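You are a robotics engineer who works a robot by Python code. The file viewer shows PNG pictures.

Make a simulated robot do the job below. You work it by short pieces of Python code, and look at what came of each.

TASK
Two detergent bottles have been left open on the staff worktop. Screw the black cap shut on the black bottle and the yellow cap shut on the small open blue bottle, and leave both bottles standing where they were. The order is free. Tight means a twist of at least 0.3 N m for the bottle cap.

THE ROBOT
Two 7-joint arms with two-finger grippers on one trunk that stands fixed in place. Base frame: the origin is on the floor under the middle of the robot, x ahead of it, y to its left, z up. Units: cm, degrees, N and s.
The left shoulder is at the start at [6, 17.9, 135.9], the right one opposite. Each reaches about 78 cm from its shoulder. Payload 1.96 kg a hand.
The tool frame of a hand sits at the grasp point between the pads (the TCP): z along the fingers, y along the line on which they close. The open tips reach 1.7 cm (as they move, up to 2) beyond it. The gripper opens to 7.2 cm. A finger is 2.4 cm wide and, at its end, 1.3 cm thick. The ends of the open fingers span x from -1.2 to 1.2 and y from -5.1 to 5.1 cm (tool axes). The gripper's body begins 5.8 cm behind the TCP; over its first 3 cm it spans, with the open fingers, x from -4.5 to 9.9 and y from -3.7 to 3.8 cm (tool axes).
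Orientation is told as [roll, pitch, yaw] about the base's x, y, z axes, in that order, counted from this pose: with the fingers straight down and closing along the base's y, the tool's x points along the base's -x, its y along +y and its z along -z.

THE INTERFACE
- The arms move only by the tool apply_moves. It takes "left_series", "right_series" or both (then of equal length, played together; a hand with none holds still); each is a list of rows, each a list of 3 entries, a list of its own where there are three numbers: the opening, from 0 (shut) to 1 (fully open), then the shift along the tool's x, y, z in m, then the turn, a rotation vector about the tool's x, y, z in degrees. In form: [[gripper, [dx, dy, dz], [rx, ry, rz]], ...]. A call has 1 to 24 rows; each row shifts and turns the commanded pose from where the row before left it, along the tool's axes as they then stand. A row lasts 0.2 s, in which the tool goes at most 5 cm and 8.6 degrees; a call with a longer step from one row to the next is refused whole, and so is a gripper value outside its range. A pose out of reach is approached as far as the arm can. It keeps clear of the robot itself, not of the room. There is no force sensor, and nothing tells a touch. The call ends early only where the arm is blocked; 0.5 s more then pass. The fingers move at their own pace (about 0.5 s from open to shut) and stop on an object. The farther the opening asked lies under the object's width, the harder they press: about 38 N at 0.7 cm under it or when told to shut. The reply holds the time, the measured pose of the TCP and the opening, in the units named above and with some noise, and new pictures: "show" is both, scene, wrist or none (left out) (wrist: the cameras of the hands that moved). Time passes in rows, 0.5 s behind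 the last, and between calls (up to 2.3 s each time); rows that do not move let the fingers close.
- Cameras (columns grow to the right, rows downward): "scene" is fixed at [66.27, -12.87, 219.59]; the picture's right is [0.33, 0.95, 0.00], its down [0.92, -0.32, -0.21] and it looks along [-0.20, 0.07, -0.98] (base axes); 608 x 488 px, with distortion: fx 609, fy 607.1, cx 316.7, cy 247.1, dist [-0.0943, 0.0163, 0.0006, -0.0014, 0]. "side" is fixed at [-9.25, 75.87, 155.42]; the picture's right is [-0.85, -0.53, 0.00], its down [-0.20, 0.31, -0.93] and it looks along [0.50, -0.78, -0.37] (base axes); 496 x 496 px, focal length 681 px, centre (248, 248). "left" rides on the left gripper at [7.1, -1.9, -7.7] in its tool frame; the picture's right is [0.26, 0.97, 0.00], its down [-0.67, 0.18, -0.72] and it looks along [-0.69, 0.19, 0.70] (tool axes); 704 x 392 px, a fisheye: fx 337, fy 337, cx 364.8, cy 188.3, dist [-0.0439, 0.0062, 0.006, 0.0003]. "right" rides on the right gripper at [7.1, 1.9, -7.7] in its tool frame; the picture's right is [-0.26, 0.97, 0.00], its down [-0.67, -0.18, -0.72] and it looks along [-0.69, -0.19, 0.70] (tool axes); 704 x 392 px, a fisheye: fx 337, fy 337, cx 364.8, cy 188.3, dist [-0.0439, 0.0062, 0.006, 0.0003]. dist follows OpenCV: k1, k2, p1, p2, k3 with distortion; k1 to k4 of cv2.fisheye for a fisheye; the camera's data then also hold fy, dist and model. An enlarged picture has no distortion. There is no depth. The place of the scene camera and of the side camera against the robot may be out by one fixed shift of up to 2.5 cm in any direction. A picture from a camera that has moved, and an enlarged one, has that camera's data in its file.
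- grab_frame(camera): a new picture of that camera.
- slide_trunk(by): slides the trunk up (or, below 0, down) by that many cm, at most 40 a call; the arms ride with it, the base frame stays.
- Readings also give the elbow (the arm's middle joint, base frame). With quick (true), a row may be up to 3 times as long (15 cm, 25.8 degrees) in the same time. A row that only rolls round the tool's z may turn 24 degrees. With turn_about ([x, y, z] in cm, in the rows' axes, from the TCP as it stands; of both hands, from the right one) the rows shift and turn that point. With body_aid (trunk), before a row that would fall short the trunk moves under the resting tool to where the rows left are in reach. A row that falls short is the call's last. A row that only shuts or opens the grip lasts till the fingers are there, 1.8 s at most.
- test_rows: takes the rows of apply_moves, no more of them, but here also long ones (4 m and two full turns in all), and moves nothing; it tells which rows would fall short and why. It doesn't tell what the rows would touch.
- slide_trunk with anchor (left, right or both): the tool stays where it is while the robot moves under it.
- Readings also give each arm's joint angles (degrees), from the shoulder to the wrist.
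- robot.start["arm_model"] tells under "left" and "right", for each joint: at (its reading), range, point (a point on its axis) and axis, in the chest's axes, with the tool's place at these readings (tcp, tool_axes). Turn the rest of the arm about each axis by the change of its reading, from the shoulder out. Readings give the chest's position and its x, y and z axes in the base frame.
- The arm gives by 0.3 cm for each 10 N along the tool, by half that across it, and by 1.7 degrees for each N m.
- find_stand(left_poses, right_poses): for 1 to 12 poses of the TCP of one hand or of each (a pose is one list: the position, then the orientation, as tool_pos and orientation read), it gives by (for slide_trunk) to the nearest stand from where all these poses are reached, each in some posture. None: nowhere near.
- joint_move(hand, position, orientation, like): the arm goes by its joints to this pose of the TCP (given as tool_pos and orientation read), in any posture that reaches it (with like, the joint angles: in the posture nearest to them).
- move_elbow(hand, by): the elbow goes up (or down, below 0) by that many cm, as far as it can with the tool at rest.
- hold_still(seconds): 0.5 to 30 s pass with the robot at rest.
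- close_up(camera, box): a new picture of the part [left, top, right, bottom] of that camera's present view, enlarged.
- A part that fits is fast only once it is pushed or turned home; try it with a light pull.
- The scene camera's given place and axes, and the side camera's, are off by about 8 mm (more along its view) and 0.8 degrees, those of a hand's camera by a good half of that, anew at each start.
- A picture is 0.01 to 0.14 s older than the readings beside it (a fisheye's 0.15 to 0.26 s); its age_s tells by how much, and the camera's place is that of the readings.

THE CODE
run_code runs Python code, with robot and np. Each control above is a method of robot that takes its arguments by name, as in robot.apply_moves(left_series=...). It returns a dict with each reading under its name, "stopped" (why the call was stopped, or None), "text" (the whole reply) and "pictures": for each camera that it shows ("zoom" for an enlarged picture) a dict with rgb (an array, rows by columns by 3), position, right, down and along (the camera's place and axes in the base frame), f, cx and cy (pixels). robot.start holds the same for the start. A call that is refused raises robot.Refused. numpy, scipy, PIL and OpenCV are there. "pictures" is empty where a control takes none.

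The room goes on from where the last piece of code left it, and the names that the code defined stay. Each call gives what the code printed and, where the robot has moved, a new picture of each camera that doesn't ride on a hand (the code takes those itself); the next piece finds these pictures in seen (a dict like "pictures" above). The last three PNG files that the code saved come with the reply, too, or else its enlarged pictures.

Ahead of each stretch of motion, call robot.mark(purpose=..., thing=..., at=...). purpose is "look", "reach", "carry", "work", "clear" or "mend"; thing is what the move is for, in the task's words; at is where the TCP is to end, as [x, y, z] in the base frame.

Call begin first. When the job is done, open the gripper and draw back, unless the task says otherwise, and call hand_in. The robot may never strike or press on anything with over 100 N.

Request:
begin()

```text
The code runs in /workdir/runs/start0.
time: 0.0
left_tool_pos: [38.54, 11.32, 127.88]
left_orientation: [0.0, 0.1, 0.0]
left_grip_width: 7.21
left_joint angles: [-9.3, 5.2, 2.0, 121.2, -0.2, 53.6, 11.4]
left_elbow: [11.64, 16.76, 162.36]
right_tool_pos: [34.06, -21.41, 128.4]
right_orientation: [0.1, 0.1, 0.0]
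right_grip_width: 7.19
right_joint angles: [-41.5, -7.8, -46.7, 131.7, -7.0, 53.9, -0.8]
right_elbow: [6.71, -20.71, 162.74]
trunk travel left (down, up): [-90.4, 8.6]
chest position: [0.05, -0.16, 135.85]
chest axes: [[1.0, 0.0, -0.0011], [0.0, 1.0, 0.0003], [0.0011, -0.0003, 1.0]]
at 0 s; pictures: scene, side
```

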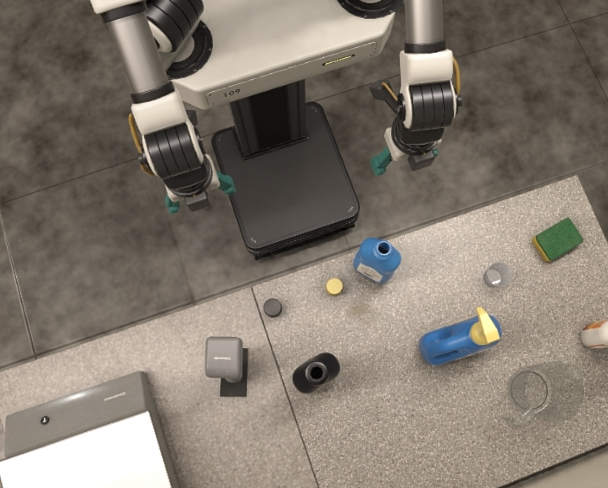

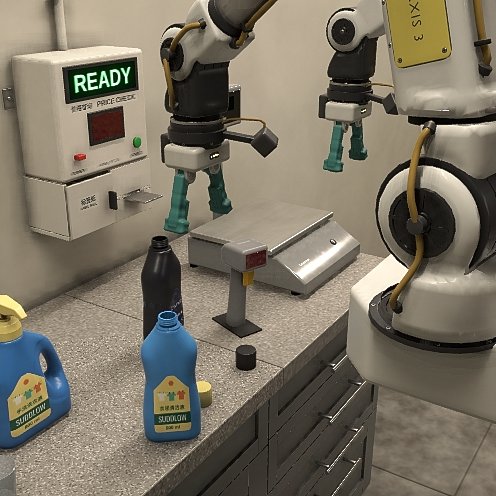

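```python
print(robot.start.keys())
for k,v in robot.start.items():
    if k!='pictures': print(k, v if k!='text' else '')
for c,p in robot.start['pictures'].items():
    print(c, {k:v for k,v in p.items() if k!='rgb'})
from PIL import Image
def save(p,name):
    Image.fromarray(np.asarray(p['rgb']).astype('uint8')).save(name)
Z={}
Z['s1']=robot.close_up(camera='scene',box=[250,220,420,400])['pictures']['zoom']
save(Z['s1'],'s1.png')
Z['d1']=robot.close_up(camera='side',box=[100,220,300,460])['pictures']['zoom']
save(Z['d1'],'d1.png')
for c,p in Z.items():
    print(c, p['rgb'].shape,{k:v for k,v in p.items() if k!='rgb'})
```

```text
dict_keys(['stopped', 'text', 'time', 'left_tool_pos', 'left_orientation', 'left_grip_width', 'left_joint angles', 'left_elbow', 'right_tool_pos', 'right_orientation', 'right_grip_width', 'right_joint angles', 'right_elbow', 'trunk travel left (down, up)', 'chest position', 'chest axes', 'pictures', 'arm_model'])
stopped None
text 
time 0.0
left_tool_pos [38.54, 11.32, 127.88]
left_orientation [0.0, 0.1, 0.0]
left_grip_width 7.21
left_joint angles [-9.3, 5.2, 2.0, 121.2, -0.2, 53.6, 11.4]
left_elbow [11.64, 16.76, 162.36]
right_tool_pos [34.06, -21.41, 128.4]
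right_orientation [0.1, 0.1, 0.0]
right_grip_width 7.19
right_joint angles [-41.5, -7.8, -46.7, 131.7, -7.0, 53.9, -0.8]
right_elbow [6.71, -20.71, 162.74]
trunk travel left (down, up) [-90.4, 8.6]
chest position [0.05, -0.16, 135.85]
chest axes [[1.0, 0.0, -0.0011], [0.0, 1.0, 0.0003], [0.0011, -0.0003, 1.0]]
arm_model {'left': {'at': [-9.31, 5.17, 1.98, 121.23, -0.22, 53.61, 11.42], 'range': [[-129.0, 129.0], [-18.0, 155.0], [-147.0, 147.0], [2.0, 147.0], [-164.0, 164.0], [-115.0, 55.0], [-172.0, 172.0]], 'point': [[5.87, 17.89, -9.96], [5.86, 17.89, 0.04], [6.57, 17.78, 8.11], [11.6, 16.83, 26.62], [21.52, 14.84, 23.47], [38.33, 11.45, 10.86], [38.34, 11.44, 3.86]], 'axis': [[-0.0011, 0.0003, 1.0], [0.1618, 0.9868, -0.0001], [-0.0878, 0.0143, -0.996], [0.1957, 0.9807, -0.0032], [-0.7897, 0.1595, 0.5924], [0.1979, 0.9802, -0.0001], [-0.0011, 0.0003, 1.0]], 'slides': [False, False, False, False, False, False, False], 'tcp': [38.36, 11.44, -7.94], 'tool_axes': [[-1.0, 0.0, -0.0011], [0.0, 1.0, -0.0003], [0.0011, -0.0003, -1.0]]}, 'right': {'at': [-41.54, -7.78, -46.7, 131.69, -6.96, 53.93, -0.78], 'range': [[-129.0, 129.0], [-18.0, 155.0], [-147.0, 147.0], [2.0, 147.0], [-164.0, 164.0], [-115.0, 55.0], [-172.0, 172.0]], 'point': [[5.87, -17.82, -9.95], [5.86, -17.82, 0.05], [5.03, -18.54, 8.07], [6.52, -20.56, 27.12], [16.63, -21.11, 23.99], [33.84, -21.34, 11.46], [33.84, -21.34, 4.46]], 'axis': [[0.0011, -0.0003, -1.0], [-0.6632, 0.7485, -0.0009], [-0.1023, -0.0894, 0.9907], [0.0848, 0.9915, 0.0983], [0.8082, -0.0108, -0.5888], [0.0136, 0.9999, 0.0004], [0.0001, 0.0004, -1.0]], 'slides': [False, False, False, False, False, False, False], 'tcp': [33.84, -21.34, -7.34], 'tool_axes': [[-1.0, 0.0001, -0.0001], [0.0001, 1.0, 0.0004], [0.0001, 0.0004, -1.0]]}}
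scene {'position': array([ 66.27, -12.87, 219.59]), 'right': array([0.3256, 0.9455, 0.    ]), 'down': array([ 0.9235, -0.318 , -0.2144]), 'along': array([-0.2027,  0.0698, -0.9767]), 'f': 609.0, 'cx': 316.7, 'cy': 247.1, 'fy': 607.1, 'dist': array([-0.0943,  0.0163,  0.0006, -0.0014,  0.    ]), 'model': 'radial', 'age_s': 0.075}
right {'position': array([ 26.89, -19.52, 136.12]), 'right': array([0.2604, 0.9656, 0.0015]), 'down': array([ 0.6751, -0.1832,  0.7146]), 'along': array([ 0.6903, -0.185 , -0.6995]), 'f': 337.0, 'cx': 364.8, 'cy': 188.3, 'fy': 337.0, 'dist': array([-0.0439,  0.0062,  0.006 ,  0.0003]), 'model': 'fisheye', 'age_s': 0.228}
left {'position': array([ 31.52,   9.19, 135.59]), 'right': array([-2.610e-01,  9.654e-01,  6.000e-04]), 'down': array([0.6749, 0.1821, 0.7151]), 'along': array([ 0.6902,  0.187 , -0.699 ]), 'f': 337.0, 'cx': 364.8, 'cy': 188.3, 'fy': 337.0, 'dist': array([-0.0439,  0.0062,  0.006 ,  0.0003]), 'model': 'fisheye', 'age_s': 0.225}
side {'position': array([ -9.25,  75.87, 155.42]), 'right': array([-0.8454, -0.5342,  0.    ]), 'down': array([-0.1986,  0.3144, -0.9283]), 'along': array([ 0.4959, -0.7848, -0.3719]), 'f': 681.4, 'cx': 248.0, 'cy': 248.0, 'age_s': 0.087}
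s1 (486, 608, 3) {'position': array([ 66.27, -12.87, 219.59]), 'right': array([0.3256, 0.9455, 0.    ]), 'down': array([ 0.9235, -0.318 , -0.2144]), 'along': array([-0.2027,  0.0698, -0.9767]), 'f': 1627.2, 'cx': 254.1, 'cy': 72.9, 'age_s': 0.075}
d1 (496, 496, 3) {'position': array([ -9.25,  75.87, 155.42]), 'right': array([-0.8454, -0.5342,  0.    ]), 'down': array([-0.1986,  0.3144, -0.9283]), 'along': array([ 0.4959, -0.7848, -0.3719]), 'f': 1408.2, 'cx': 347.2, 'cy': 57.9, 'age_s': 0.087}
at 0 s; pictures: s1.png, d1.png
```

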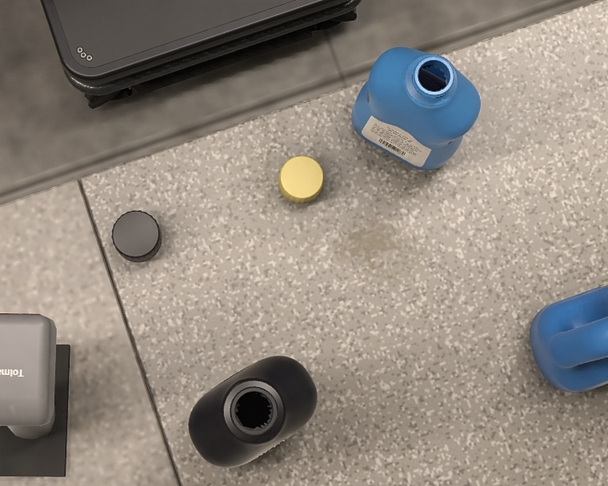

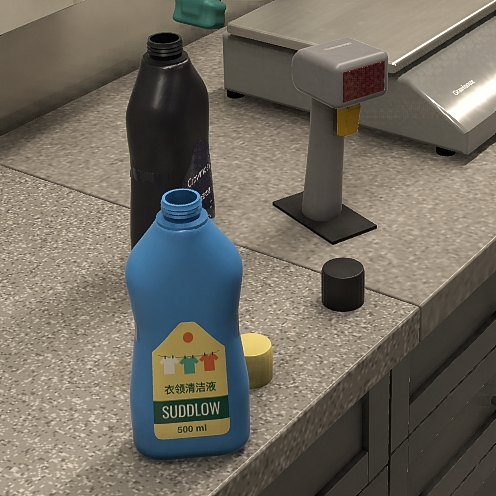

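```python
L0=robot.grab_frame(camera='left')['pictures']['left']; save(L0,'L0.png')
R0=robot.grab_frame(camera='right')['pictures']['right']; save(R0,'R0.png')
S0=robot.grab_frame(camera='side')['pictures']['side']
Image.fromarray(S0['rgb']).resize((992,992),Image.LANCZOS).save('S0.png')
```

```text
at 0 s; pictures: L0.png, R0.png, S0.png
```

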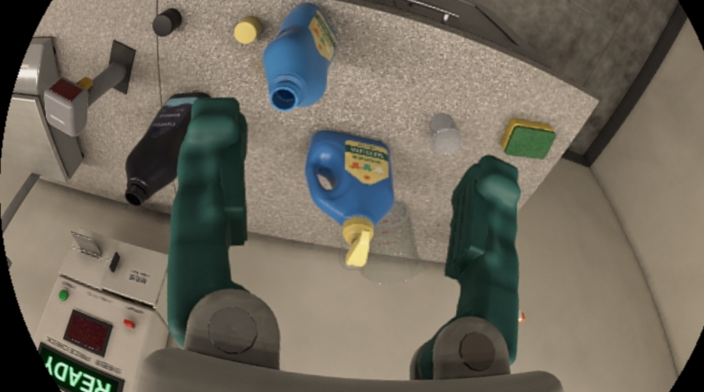

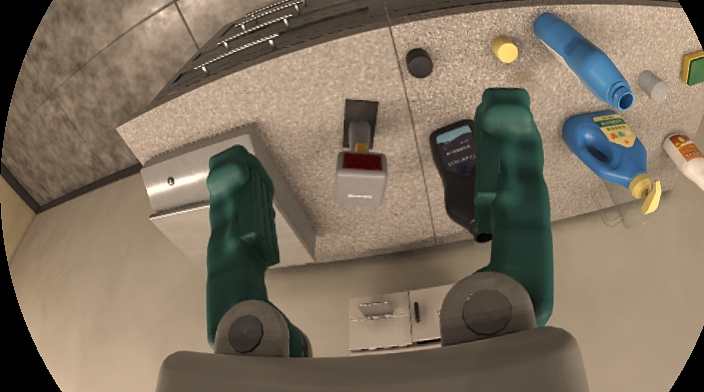

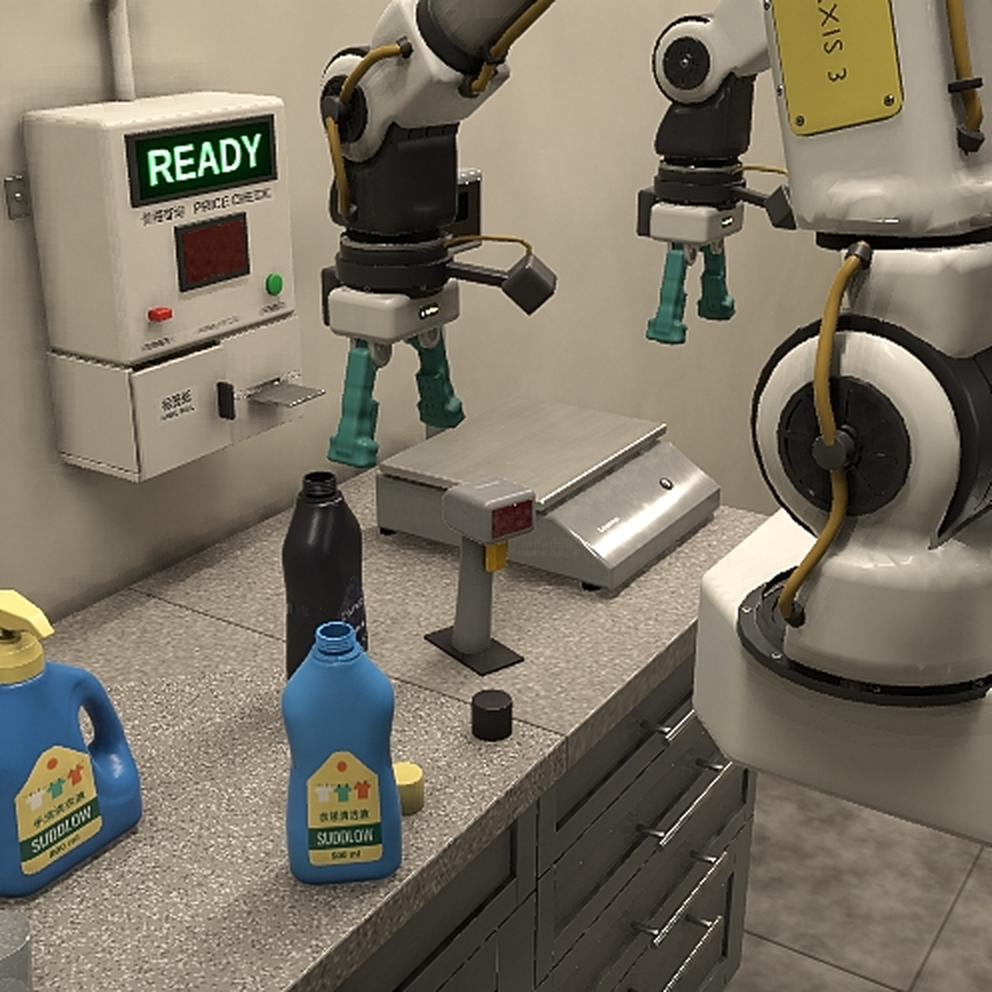

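```python
import cv2
from scipy.spatial.transform import Rotation as Rot
from PIL import ImageDraw
def Rm(p): return np.array([p['right'],p['down'],p['along']],float)
def ray(p,u,v):
    K=np.array([[p['f'],0,p['cx']],[0,p.get('fy',p['f']),p['cy']],[0,0,1.]])
    m=p.get('model')
    pt=np.array([[[u,v]]],float)
    if m=='fisheye':
        x,y=cv2.fisheye.undistortPoints(pt,K,np.array(p['dist'],float)).ravel()
    elif m=='radial':
        x,y=cv2.undistortPoints(pt,K,np.array(p['dist'],float)).ravel()
    else:
        x,y=(u-p['cx'])/p['f'],(v-p['cy'])/p['f']
    d=Rm(p).T@np.array([x,y,1.]); return np.array(p['position'],float),d/np.linalg.norm(d)
def proj(p,X):
    X=np.atleast_2d(np.array(X,float))
    c=(X-p['position'])@Rm(p).T
    K=np.array([[p['f'],0,p['cx']],[0,p.get('fy',p['f']),p['cy']],[0,0,1.]])
    m=p.get('model')
    if m=='fisheye':
        r=np.hypot(c[:,0],c[:,1]); th=np.arctan2(r,c[:,2]); k=p['dist']
        td=th*(1+k[0]*th**2+k[1]*th**4+k[2]*th**6+k[3]*th**8)
        s=td/np.maximum(r,1e-9)
        return np.c_[K[0,0]*c[:,0]*s+K[0,2],K[1,1]*c[:,1]*s+K[1,2]]
    if m=='radial':
        return cv2.projectPoints(c.reshape(-1,1,3),np.zeros(3),np.zeros(3),K,np.array(p['dist'],float))[0].reshape(-1,2)
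    return np.c_[p['f']*c[:,0]/c[:,2]+p['cx'],p['f']*c[:,1]/c[:,2]+p['cy']]
def tri(rs):
    A=np.zeros((3,3));b=np.zeros(3)
    for o,d in rs:
        M=np.eye(3)-np.outer(d,d);A+=M;b+=M@o
    X=np.linalg.solve(A,b)
    return X,[float(np.round(np.linalg.norm(np.cross(X-o,d)),2)) for o,d in rs]
def onz(p,u,v,z):
    o,d=ray(p,u,v); return o+d*(z-o[2])/d[2]
def zoom(cam,box,name=None):
    p=robot.close_up(camera=cam,box=box)['pictures']['zoom']
    if name: save(p,name)
    return p
Z['L1']=zoom('left',[130,0,350,130],'L1.png')
Z['R1']=zoom('right',[390,0,660,150],'R1.png')
Z['L2']=zoom('left',[90,80,250,220],'L2.png')
for k in ['L1','R1','L2']: print(Z[k]['rgb'].shape,{a:b for a,b in Z[k].items() if a!='rgb'})
```

```text
(704, 704, 3) {'position': array([ 31.52,   9.19, 135.59]), 'right': array([-2.610e-01,  9.654e-01,  6.000e-04]), 'down': array([0.6749, 0.1821, 0.7151]), 'along': array([ 0.6902,  0.187 , -0.699 ]), 'f': 718.9, 'cx': 735.7, 'cy': 710.0, 'age_s': 0.225}
(704, 704, 3) {'position': array([ 26.89, -19.52, 136.12]), 'right': array([0.2604, 0.9656, 0.0015]), 'down': array([ 0.6751, -0.1832,  0.7146]), 'along': array([ 0.6903, -0.185 , -0.6995]), 'f': 475.8, 'cx': -36.1, 'cy': 615.0, 'age_s': 0.228}
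(704, 704, 3) {'position': array([ 31.52,   9.19, 135.59]), 'right': array([-2.610e-01,  9.654e-01,  6.000e-04]), 'down': array([0.6749, 0.1821, 0.7151]), 'along': array([ 0.6902,  0.187 , -0.699 ]), 'f': 859.7, 'cx': 1011.5, 'cy': 495.9, 'age_s': 0.225}
at 0 s; pictures: L1.png, R1.png, L2.png
```

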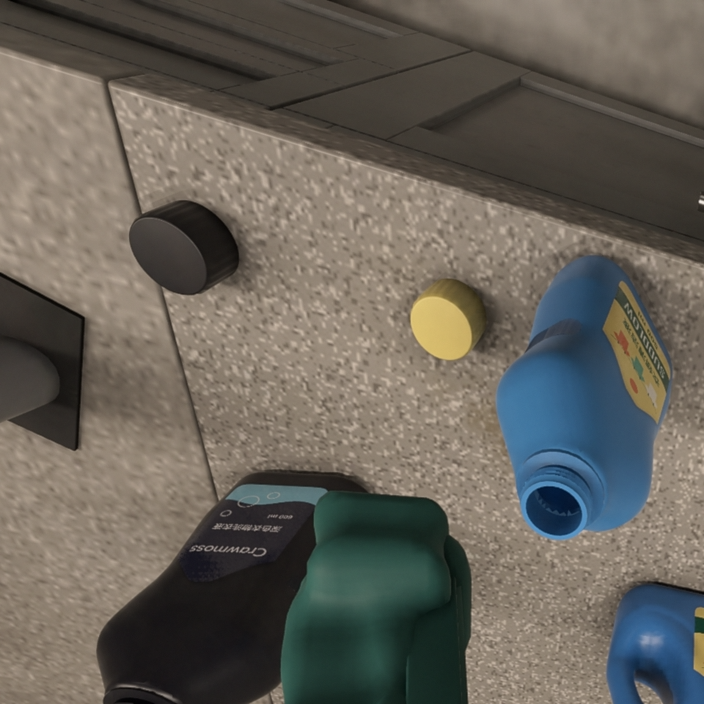

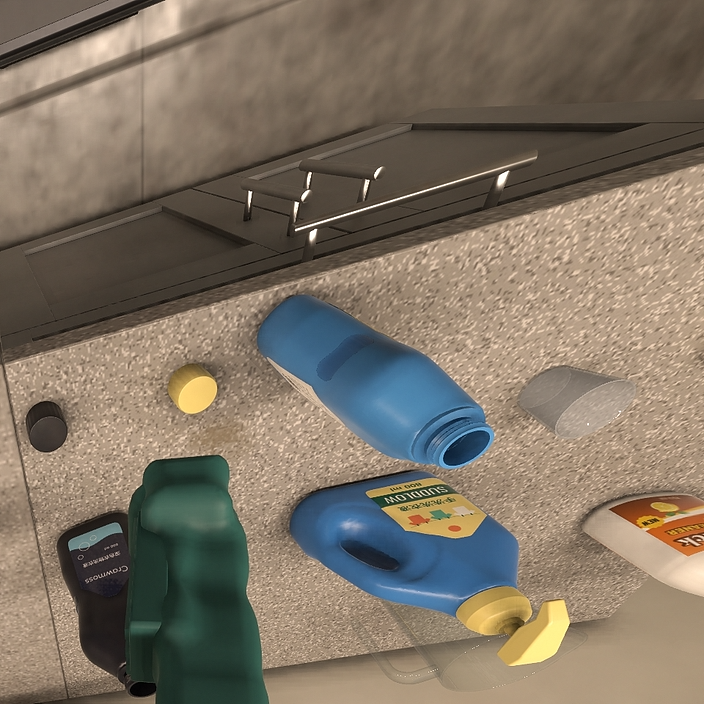

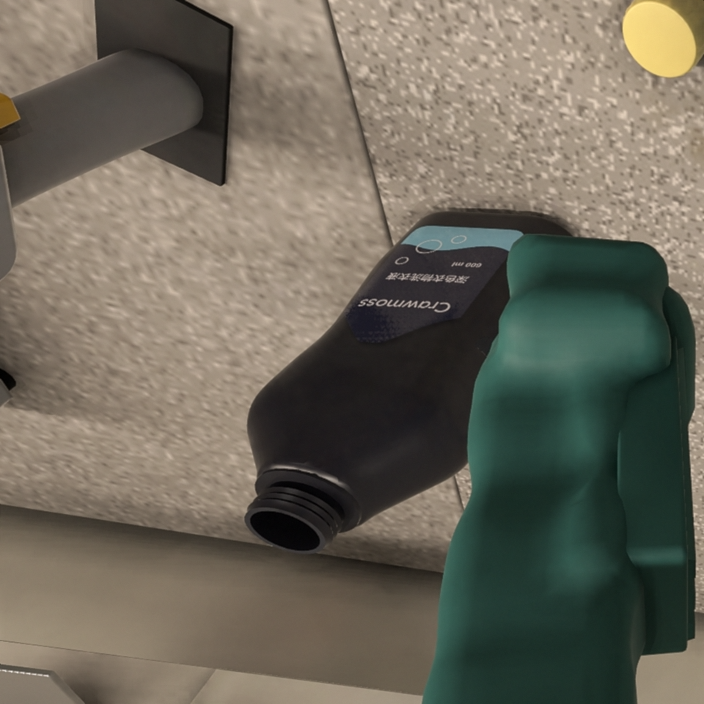

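```python
obs={
'bcap':{'s1':(136,234),'d1':(343,268),'L1':(168,254),'R1':(44,434)},
'ycap':{'s1':(301.5,177),'d1':(250,343),'L1':(442,327),'R1':(197,395)},
'blue':{'s1':(435,75),'d1':(181,197),'L1':(553,511),'R1':(467,447)},
'black':{'s1':(254,410),'d1':(164.5,39),'L2':(285,529)},
}
for k,o in obs.items():
    rs={c:ray(Z[c],*uv) for c,uv in o.items()}
    print(k,'all',*tri(list(rs.values())))
    print('  fixed',*tri([rs['s1'],rs['d1']]))
    hs=[rs[c] for c in rs if c[0] in 'LR']
    if len(hs)>1: print('  hand',*tri(hs))
Z['d2']=zoom('side',[120,225,200,345],'d2.png')
Z['d3']=zoom('side',[130,300,270,450],'d3.png')
Z['s2']=zoom('scene',[320,225,410,305],'s2.png')
```

```text
bcap all [ 49.24753295 -16.99375711  91.34485392] [0.39, 0.54, 0.33, 0.46]
  fixed [ 49.22107589 -16.56541166  91.5185233 ] [0.33, 0.33]
  hand [ 49.29818723 -17.35581142  91.11981107] [0.26, 0.26]
ycap all [49.27403153 -3.00001518 91.20792191] [0.4, 0.58, 0.35, 0.34]
  fixed [49.22905253 -2.65082297 91.41019225] [0.41, 0.41]
  hand [49.21751201 -3.25459517 91.22817739] [0.24, 0.24]
blue all [ 47.98040783   6.50707663 109.11283964] [0.52, 0.48, 0.59, 0.38]
  fixed [ 47.82442807   7.00429701 109.32141952] [0.28, 0.28]
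  hand [ 47.84165003   6.05546434 109.28035421] [0.33, 0.33]
black all [ 65.10805605 -12.60691011 111.48466956] [0.15, 0.35, 0.44]
  fixed [ 65.16038542 -12.3769162  111.39007044] [0.13, 0.13]
at 0 s; pictures: d2.png, d3.png, s2.png
```

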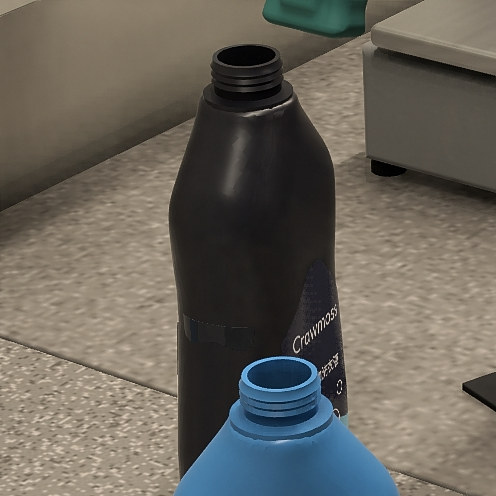

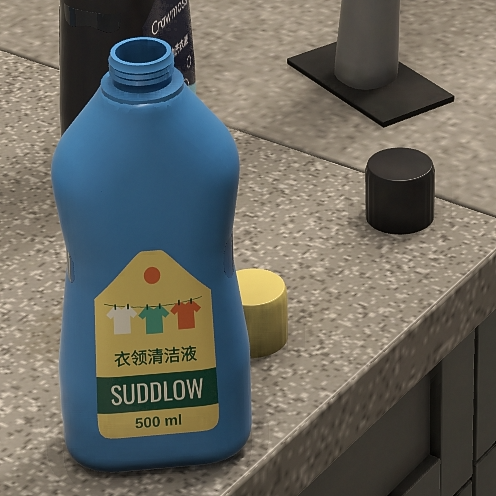

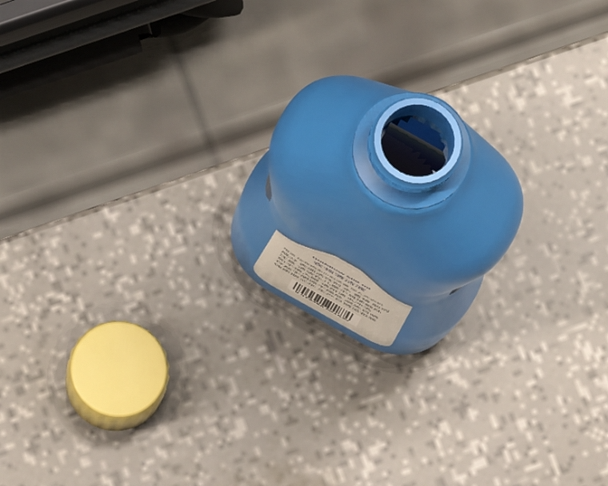

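```python
Z['s3']=zoom('scene',[275,335,360,410],'s3.png')
Z['s4']=zoom('scene',[400,200,608,440],'s4.png')
Z['R2']=zoom('right',[320,30,520,260],'R2.png')
for k in ['s2','s3','s4','d2','d3','R2']: print(k,Z[k]['rgb'].shape,Z[k]['f'],Z[k]['cx'],Z[k]['cy'])
for x in [65.1,63,61,59,57]:
    for yaw in [0,90]:
        try:
            r=robot.find_stand(right_poses=[[x,-12.6,112.5,0,0,yaw]])
            print(x,yaw,r['text'])
        except Exception as e: print(x,yaw,e)
```

```text
s2 (486, 608, 3) 3678.8 11.2 134.1
s3 (486, 608, 3) 3883.8 298.4 -563.4
s4 (486, 608, 3) 1192.9 -37.9 94.9
d2 (496, 496, 3) 2816.3 611.7 95.1
d3 (496, 496, 3) 2253.1 406.7 -171.9
R2 (704, 704, 3) 877.9 172.9 496.4
65.1 0 by: None
65.1 90 by: None
63 0 by: None
63 90 by: None
61 0 by: 0.0
61 90 by: 0.0
59 0 by: 0.0
59 90 by: 0.0
57 0 by: 0.0
57 90 by: 0.0
at 0 s; pictures: scene, side, s3.png, s4.png, R2.png
```

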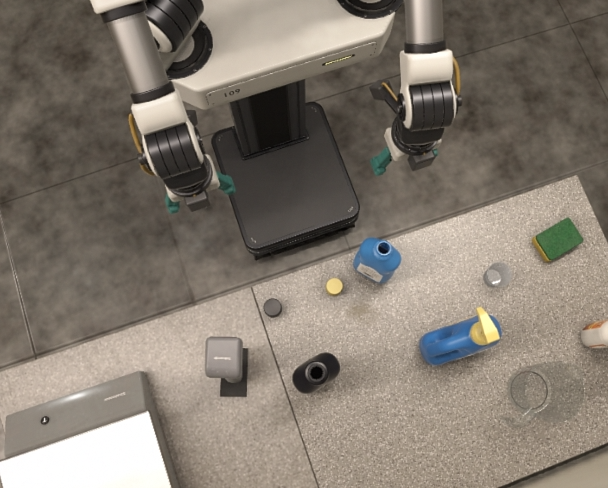

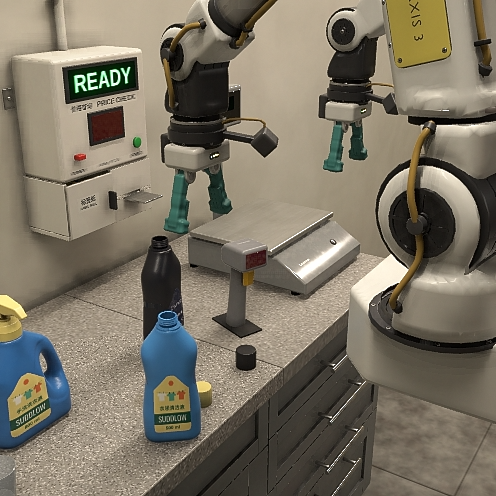

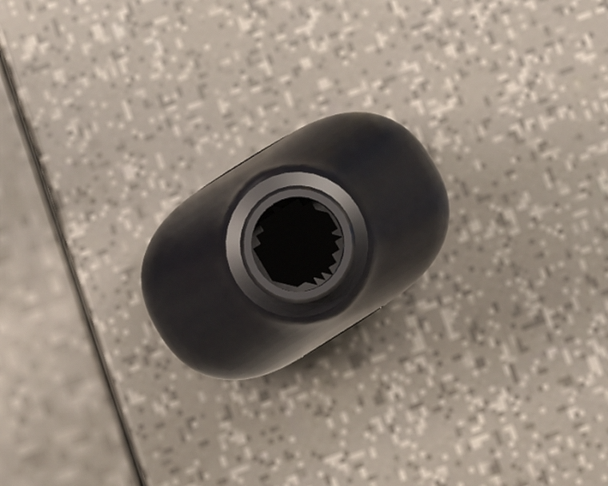

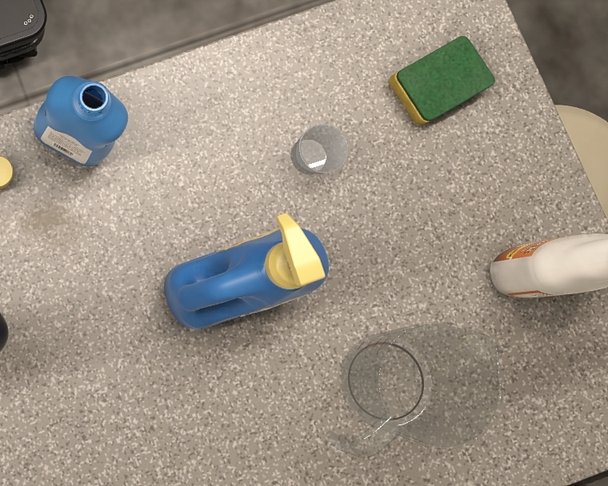

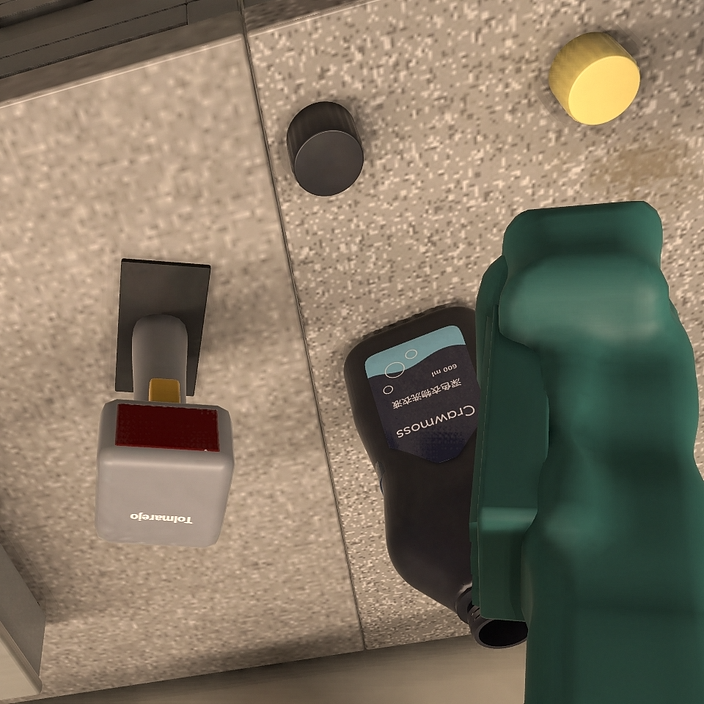

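```python
Z['d4']=zoom('side',[0,280,130,460],'d4.png')
Z['d5']=zoom('side',[195,230,315,400],'d5.png')
Z['s5']=zoom('scene',[195,275,300,405],'s5.png')
for k in ['d4','d5','s5']: print(k,Z[k]['rgb'].shape,Z[k]['f'],Z[k]['cx'],Z[k]['cy'])
AM=robot.start['arm_model']
def FK(hand,q,chest=(0.05,-0.16,135.85)):
    m=AM[hand]; R=np.eye(3); t=np.zeros(3); pts=[]; axs=[]
    for i in range(7):
        p=np.array(m['point'][i]); a=np.array(m['axis'][i]); a=a/np.linalg.norm(a)
        pts.append(R@p+t); axs.append(R@a)
        Ri=Rot.from_rotvec(a*np.radians(q[i]-m['at'][i])).as_matrix()
        t=R@(p-Ri@p)+t; R=R@Ri
    C=np.array(robot.start['chest axes']).T
    tcp=R@np.array(m['tcp'])+t; T=R@np.array(m['tool_axes']).T
    return C@tcp+chest, C@T, np.array(pts)@C.T+chest, np.array(axs)@C.T
R0_=np.diag([-1.,1,-1])
def ori2R(o): return Rot.from_euler('xyz',o,degrees=True).as_matrix()@R0_
def R2ori(R): return Rot.from_matrix(R@R0_.T).as_euler('xyz',degrees=True)
for h in ['left','right']:
    p,T,pts,_=FK(h,robot.start[h+'_joint angles']); print(p,R2ori(T),pts.round(1))
    print(np.linalg.norm(pts[3]-pts[1]),np.linalg.norm(pts[5]-pts[3]),np.linalg.norm(p-pts[5]))
    q=list(robot.start[h+'_joint angles'])
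    for e in [2,10,20,30,40,50,60]:
        q[3]=e; pts=FK(h,q)[2]; print(e,np.linalg.norm(pts[5]-pts[1]).round(1),end='; ')
```

```text
d4 (496, 496, 3) 1877.6 683.4 -88.2
d5 (496, 496, 3) 1988.0 227.6 52.5
s5 (486, 608, 3) 2247.5 561.2 -103.5
[ 38.41590479  11.26785646 127.86820752] [-0.02056223 -0.00614252 -0.01795401] [[  5.9  17.7 125.9]
 [  5.9  17.7 135.9]
 [  6.6  17.6 144. ]
 [ 11.7  16.7 162.5]
 [ 21.6  14.7 159.3]
 [ 38.4  11.3 146.7]
 [ 38.4  11.3 139.7]]
27.213389153728613 31.4931130987828 18.800038816918054
2 58.4; 10 58.7; 20 58.6; 30 58.1; 40 57.2; 50 55.8; 60 54.0; [ 33.88514438 -21.52536491 128.46812468] [ 0.02151251  0.02266328 -0.00118009] [[  5.9 -18.  125.9]
 [  5.9 -18.  135.9]
 [  5.1 -18.7 143.9]
 [  6.6 -20.7 163. ]
 [ 16.7 -21.3 159.8]
 [ 33.9 -21.5 147.3]
 [ 33.9 -21.5 140.3]]
27.216338015236477 31.499644960072903 18.80001221999569
2 58.4; 10 58.7; 20 58.6; 30 58.1; 40 57.2; 50 55.8; 60 54.0;
at 0 s; pictures: d4.png, d5.png, s5.png
```

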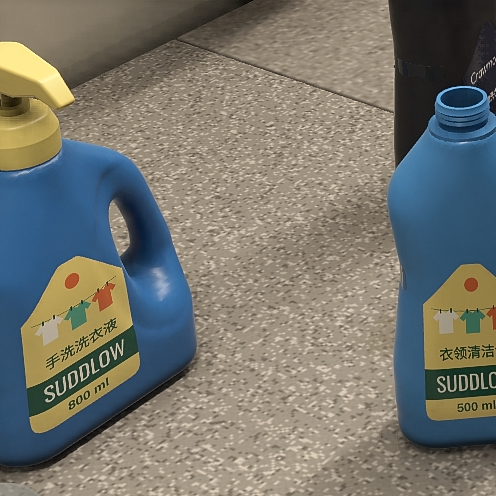

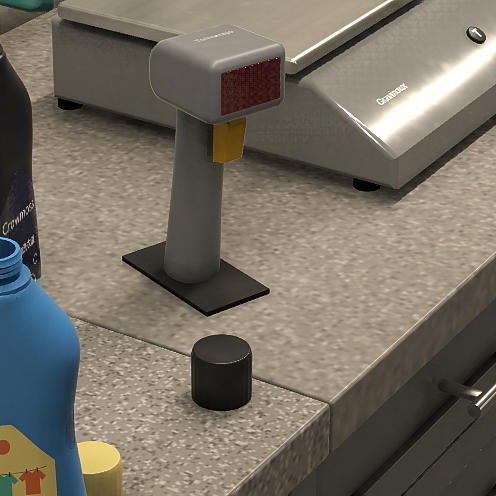

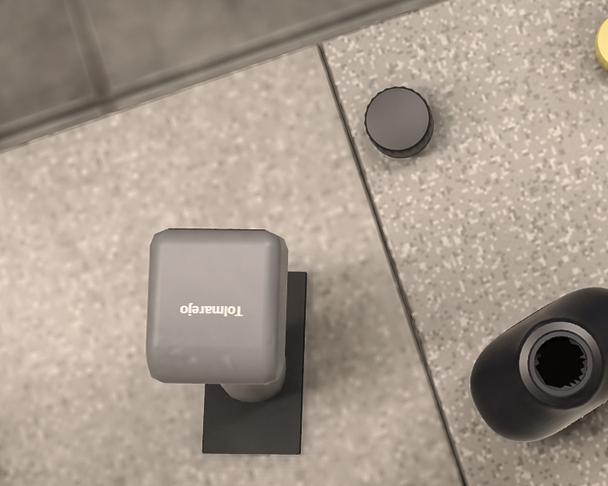

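```python
Z['d6']=zoom('side',[150,100,290,240],'d6.png')
Z['s6']=zoom('scene',[355,70,475,190],'s6.png')
Z['s7']=zoom('scene',[130,120,250,230],'s7.png')
for k in ['d6','s6','s7']: print(k,Z[k]['rgb'].shape,Z[k]['f'],Z[k]['cx'],Z[k]['cy'])
def tool2base(hand,r,pts):
    return np.array(pts,float)@ori2R(r[hand+'_orientation']).T+np.array(r[hand+'_tool_pos'])
def overlay(p,segs,name,scale=1):
    im=Image.fromarray(p['rgb']); 
    if scale!=1: im=im.resize((im.width*scale,im.height*scale),Image.LANCZOS)
    d=ImageDraw.Draw(im)
    for s in segs:
        uv=(proj(p,s)+0.5)*scale-0.5
        if len(uv)==1: d.ellipse([uv[0,0]-2,uv[0,1]-2,uv[0,0]+2,uv[0,1]+2],outline='red')
        else: d.line([tuple(x) for x in uv],fill='red',width=1)
    im.save(name)
def tips(hand,r):
    w=r[hand+'_grip_width']/2; S=[]
    for s in (1,-1):
        S.append(tool2base(hand,r,[[-1.2,s*w,1.7],[1.2,s*w,1.7],[1.2,s*(w+1.4),1.7],[-1.2,s*(w+1.4),1.7],[-1.2,s*w,1.7]]))
    return S
box=lambda hand,r,z:[tool2base(hand,r,[[-4.5,-3.7,z],[9.9,-3.7,z],[9.9,3.8,z],[-4.5,3.8,z],[-4.5,-3.7,z]])]
overlay(Z['d6'],tips('left',robot.start)+box('left',robot.start,-5.8)+box('left',robot.start,-8.8),'d6.png',2)
overlay(Z['s6'],tips('left',robot.start)+box('left',robot.start,-5.8),'s6.png',2)
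overlay(Z['s7'],tips('right',robot.start)+box('right',robot.start,-5.8),'s7.png',2)
```

```text
d6 (496, 496, 3) 2414.0 347.2 524.3
s6 (486, 608, 3) 2404.2 -89.5 712.7
s7 (486, 608, 3) 2646.5 859.3 560.9
at 0 s; pictures: d6.png, s6.png, s7.png
```

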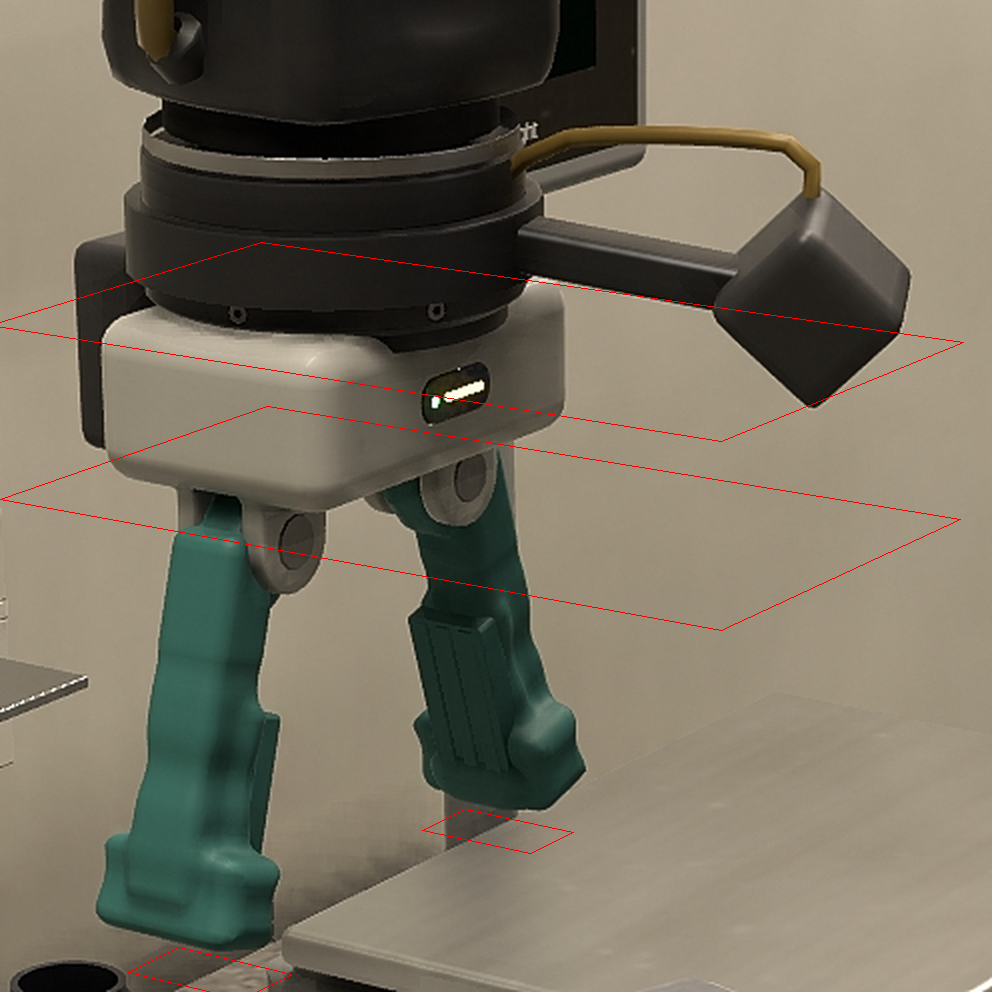

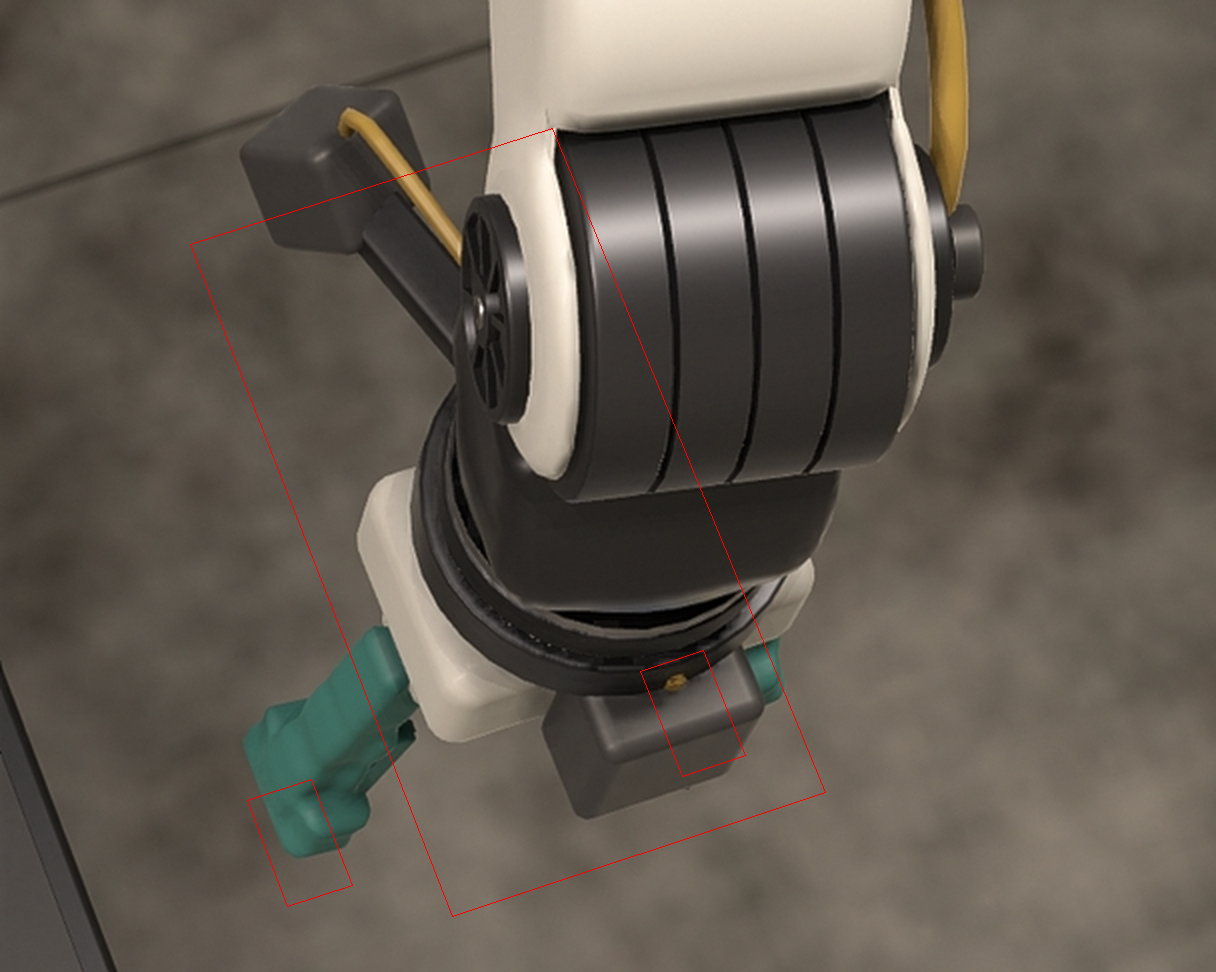

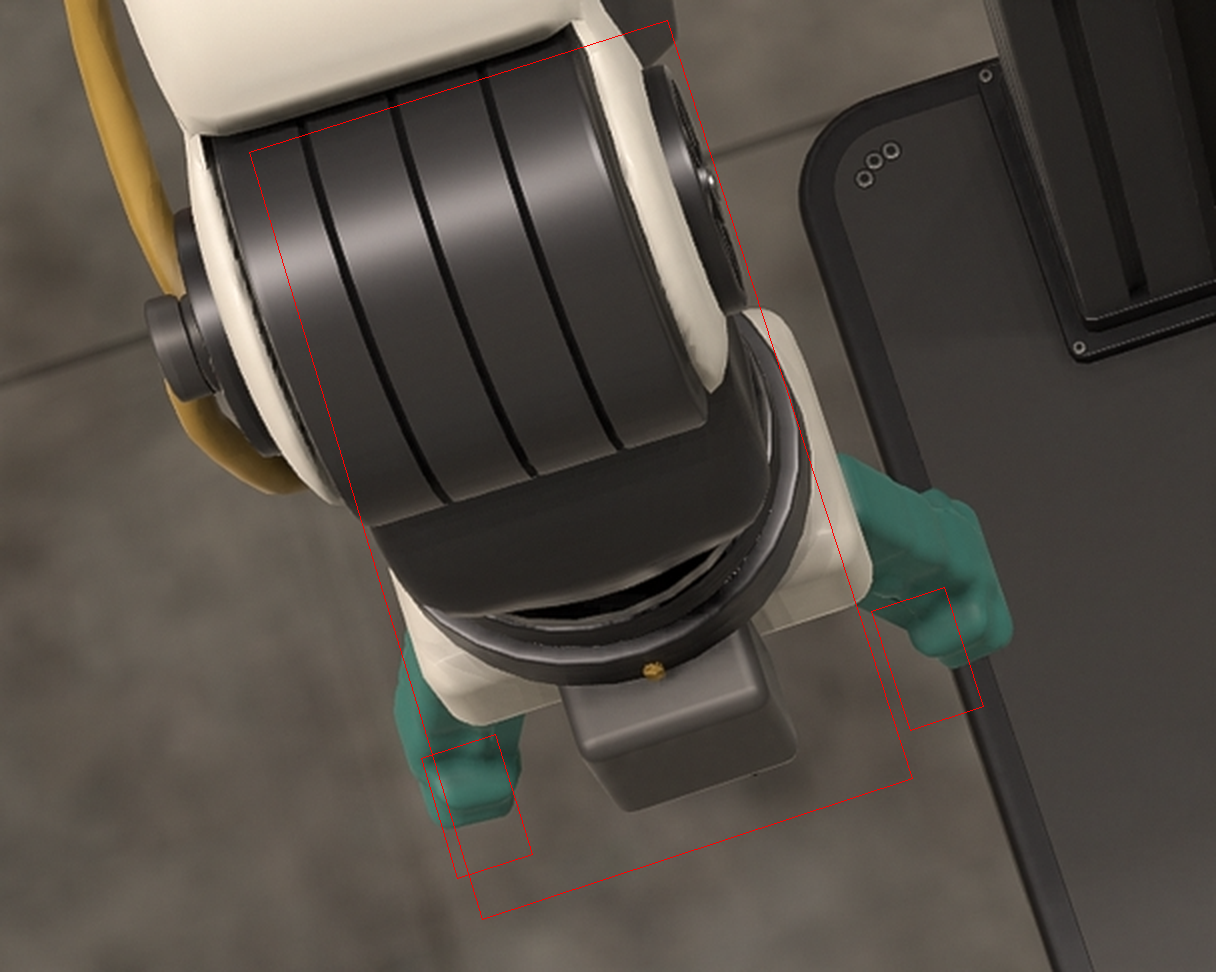

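```python
Z['Lf']=zoom('left',[150,70,550,392],'Lf.png')
Z['Rf']=zoom('right',[180,70,580,392],'Rf.png')
Z['d7']=zoom('side',[300,85,400,185],'d7.png')
for k in ['Lf','Rf','d7']: print(k,Z[k]['rgb'].shape,Z[k]['f'],Z[k]['cx'],Z[k]['cy'])
overlay(Z['Lf'],tips('left',robot.start),'Lf.png',2)
overlay(Z['Rf'],tips('right',robot.start),'Rf.png',2)
overlay(Z['d7'],tips('right',robot.start),'d7.png',2)
```

```text
Lf (704, 704, 3) 421.7 388.5 261.1
Rf (704, 704, 3) 421.5 314.2 261.0
d7 (496, 496, 3) 3379.6 -257.9 808.5
at 0 s; pictures: Lf.png, Rf.png, d7.png
```

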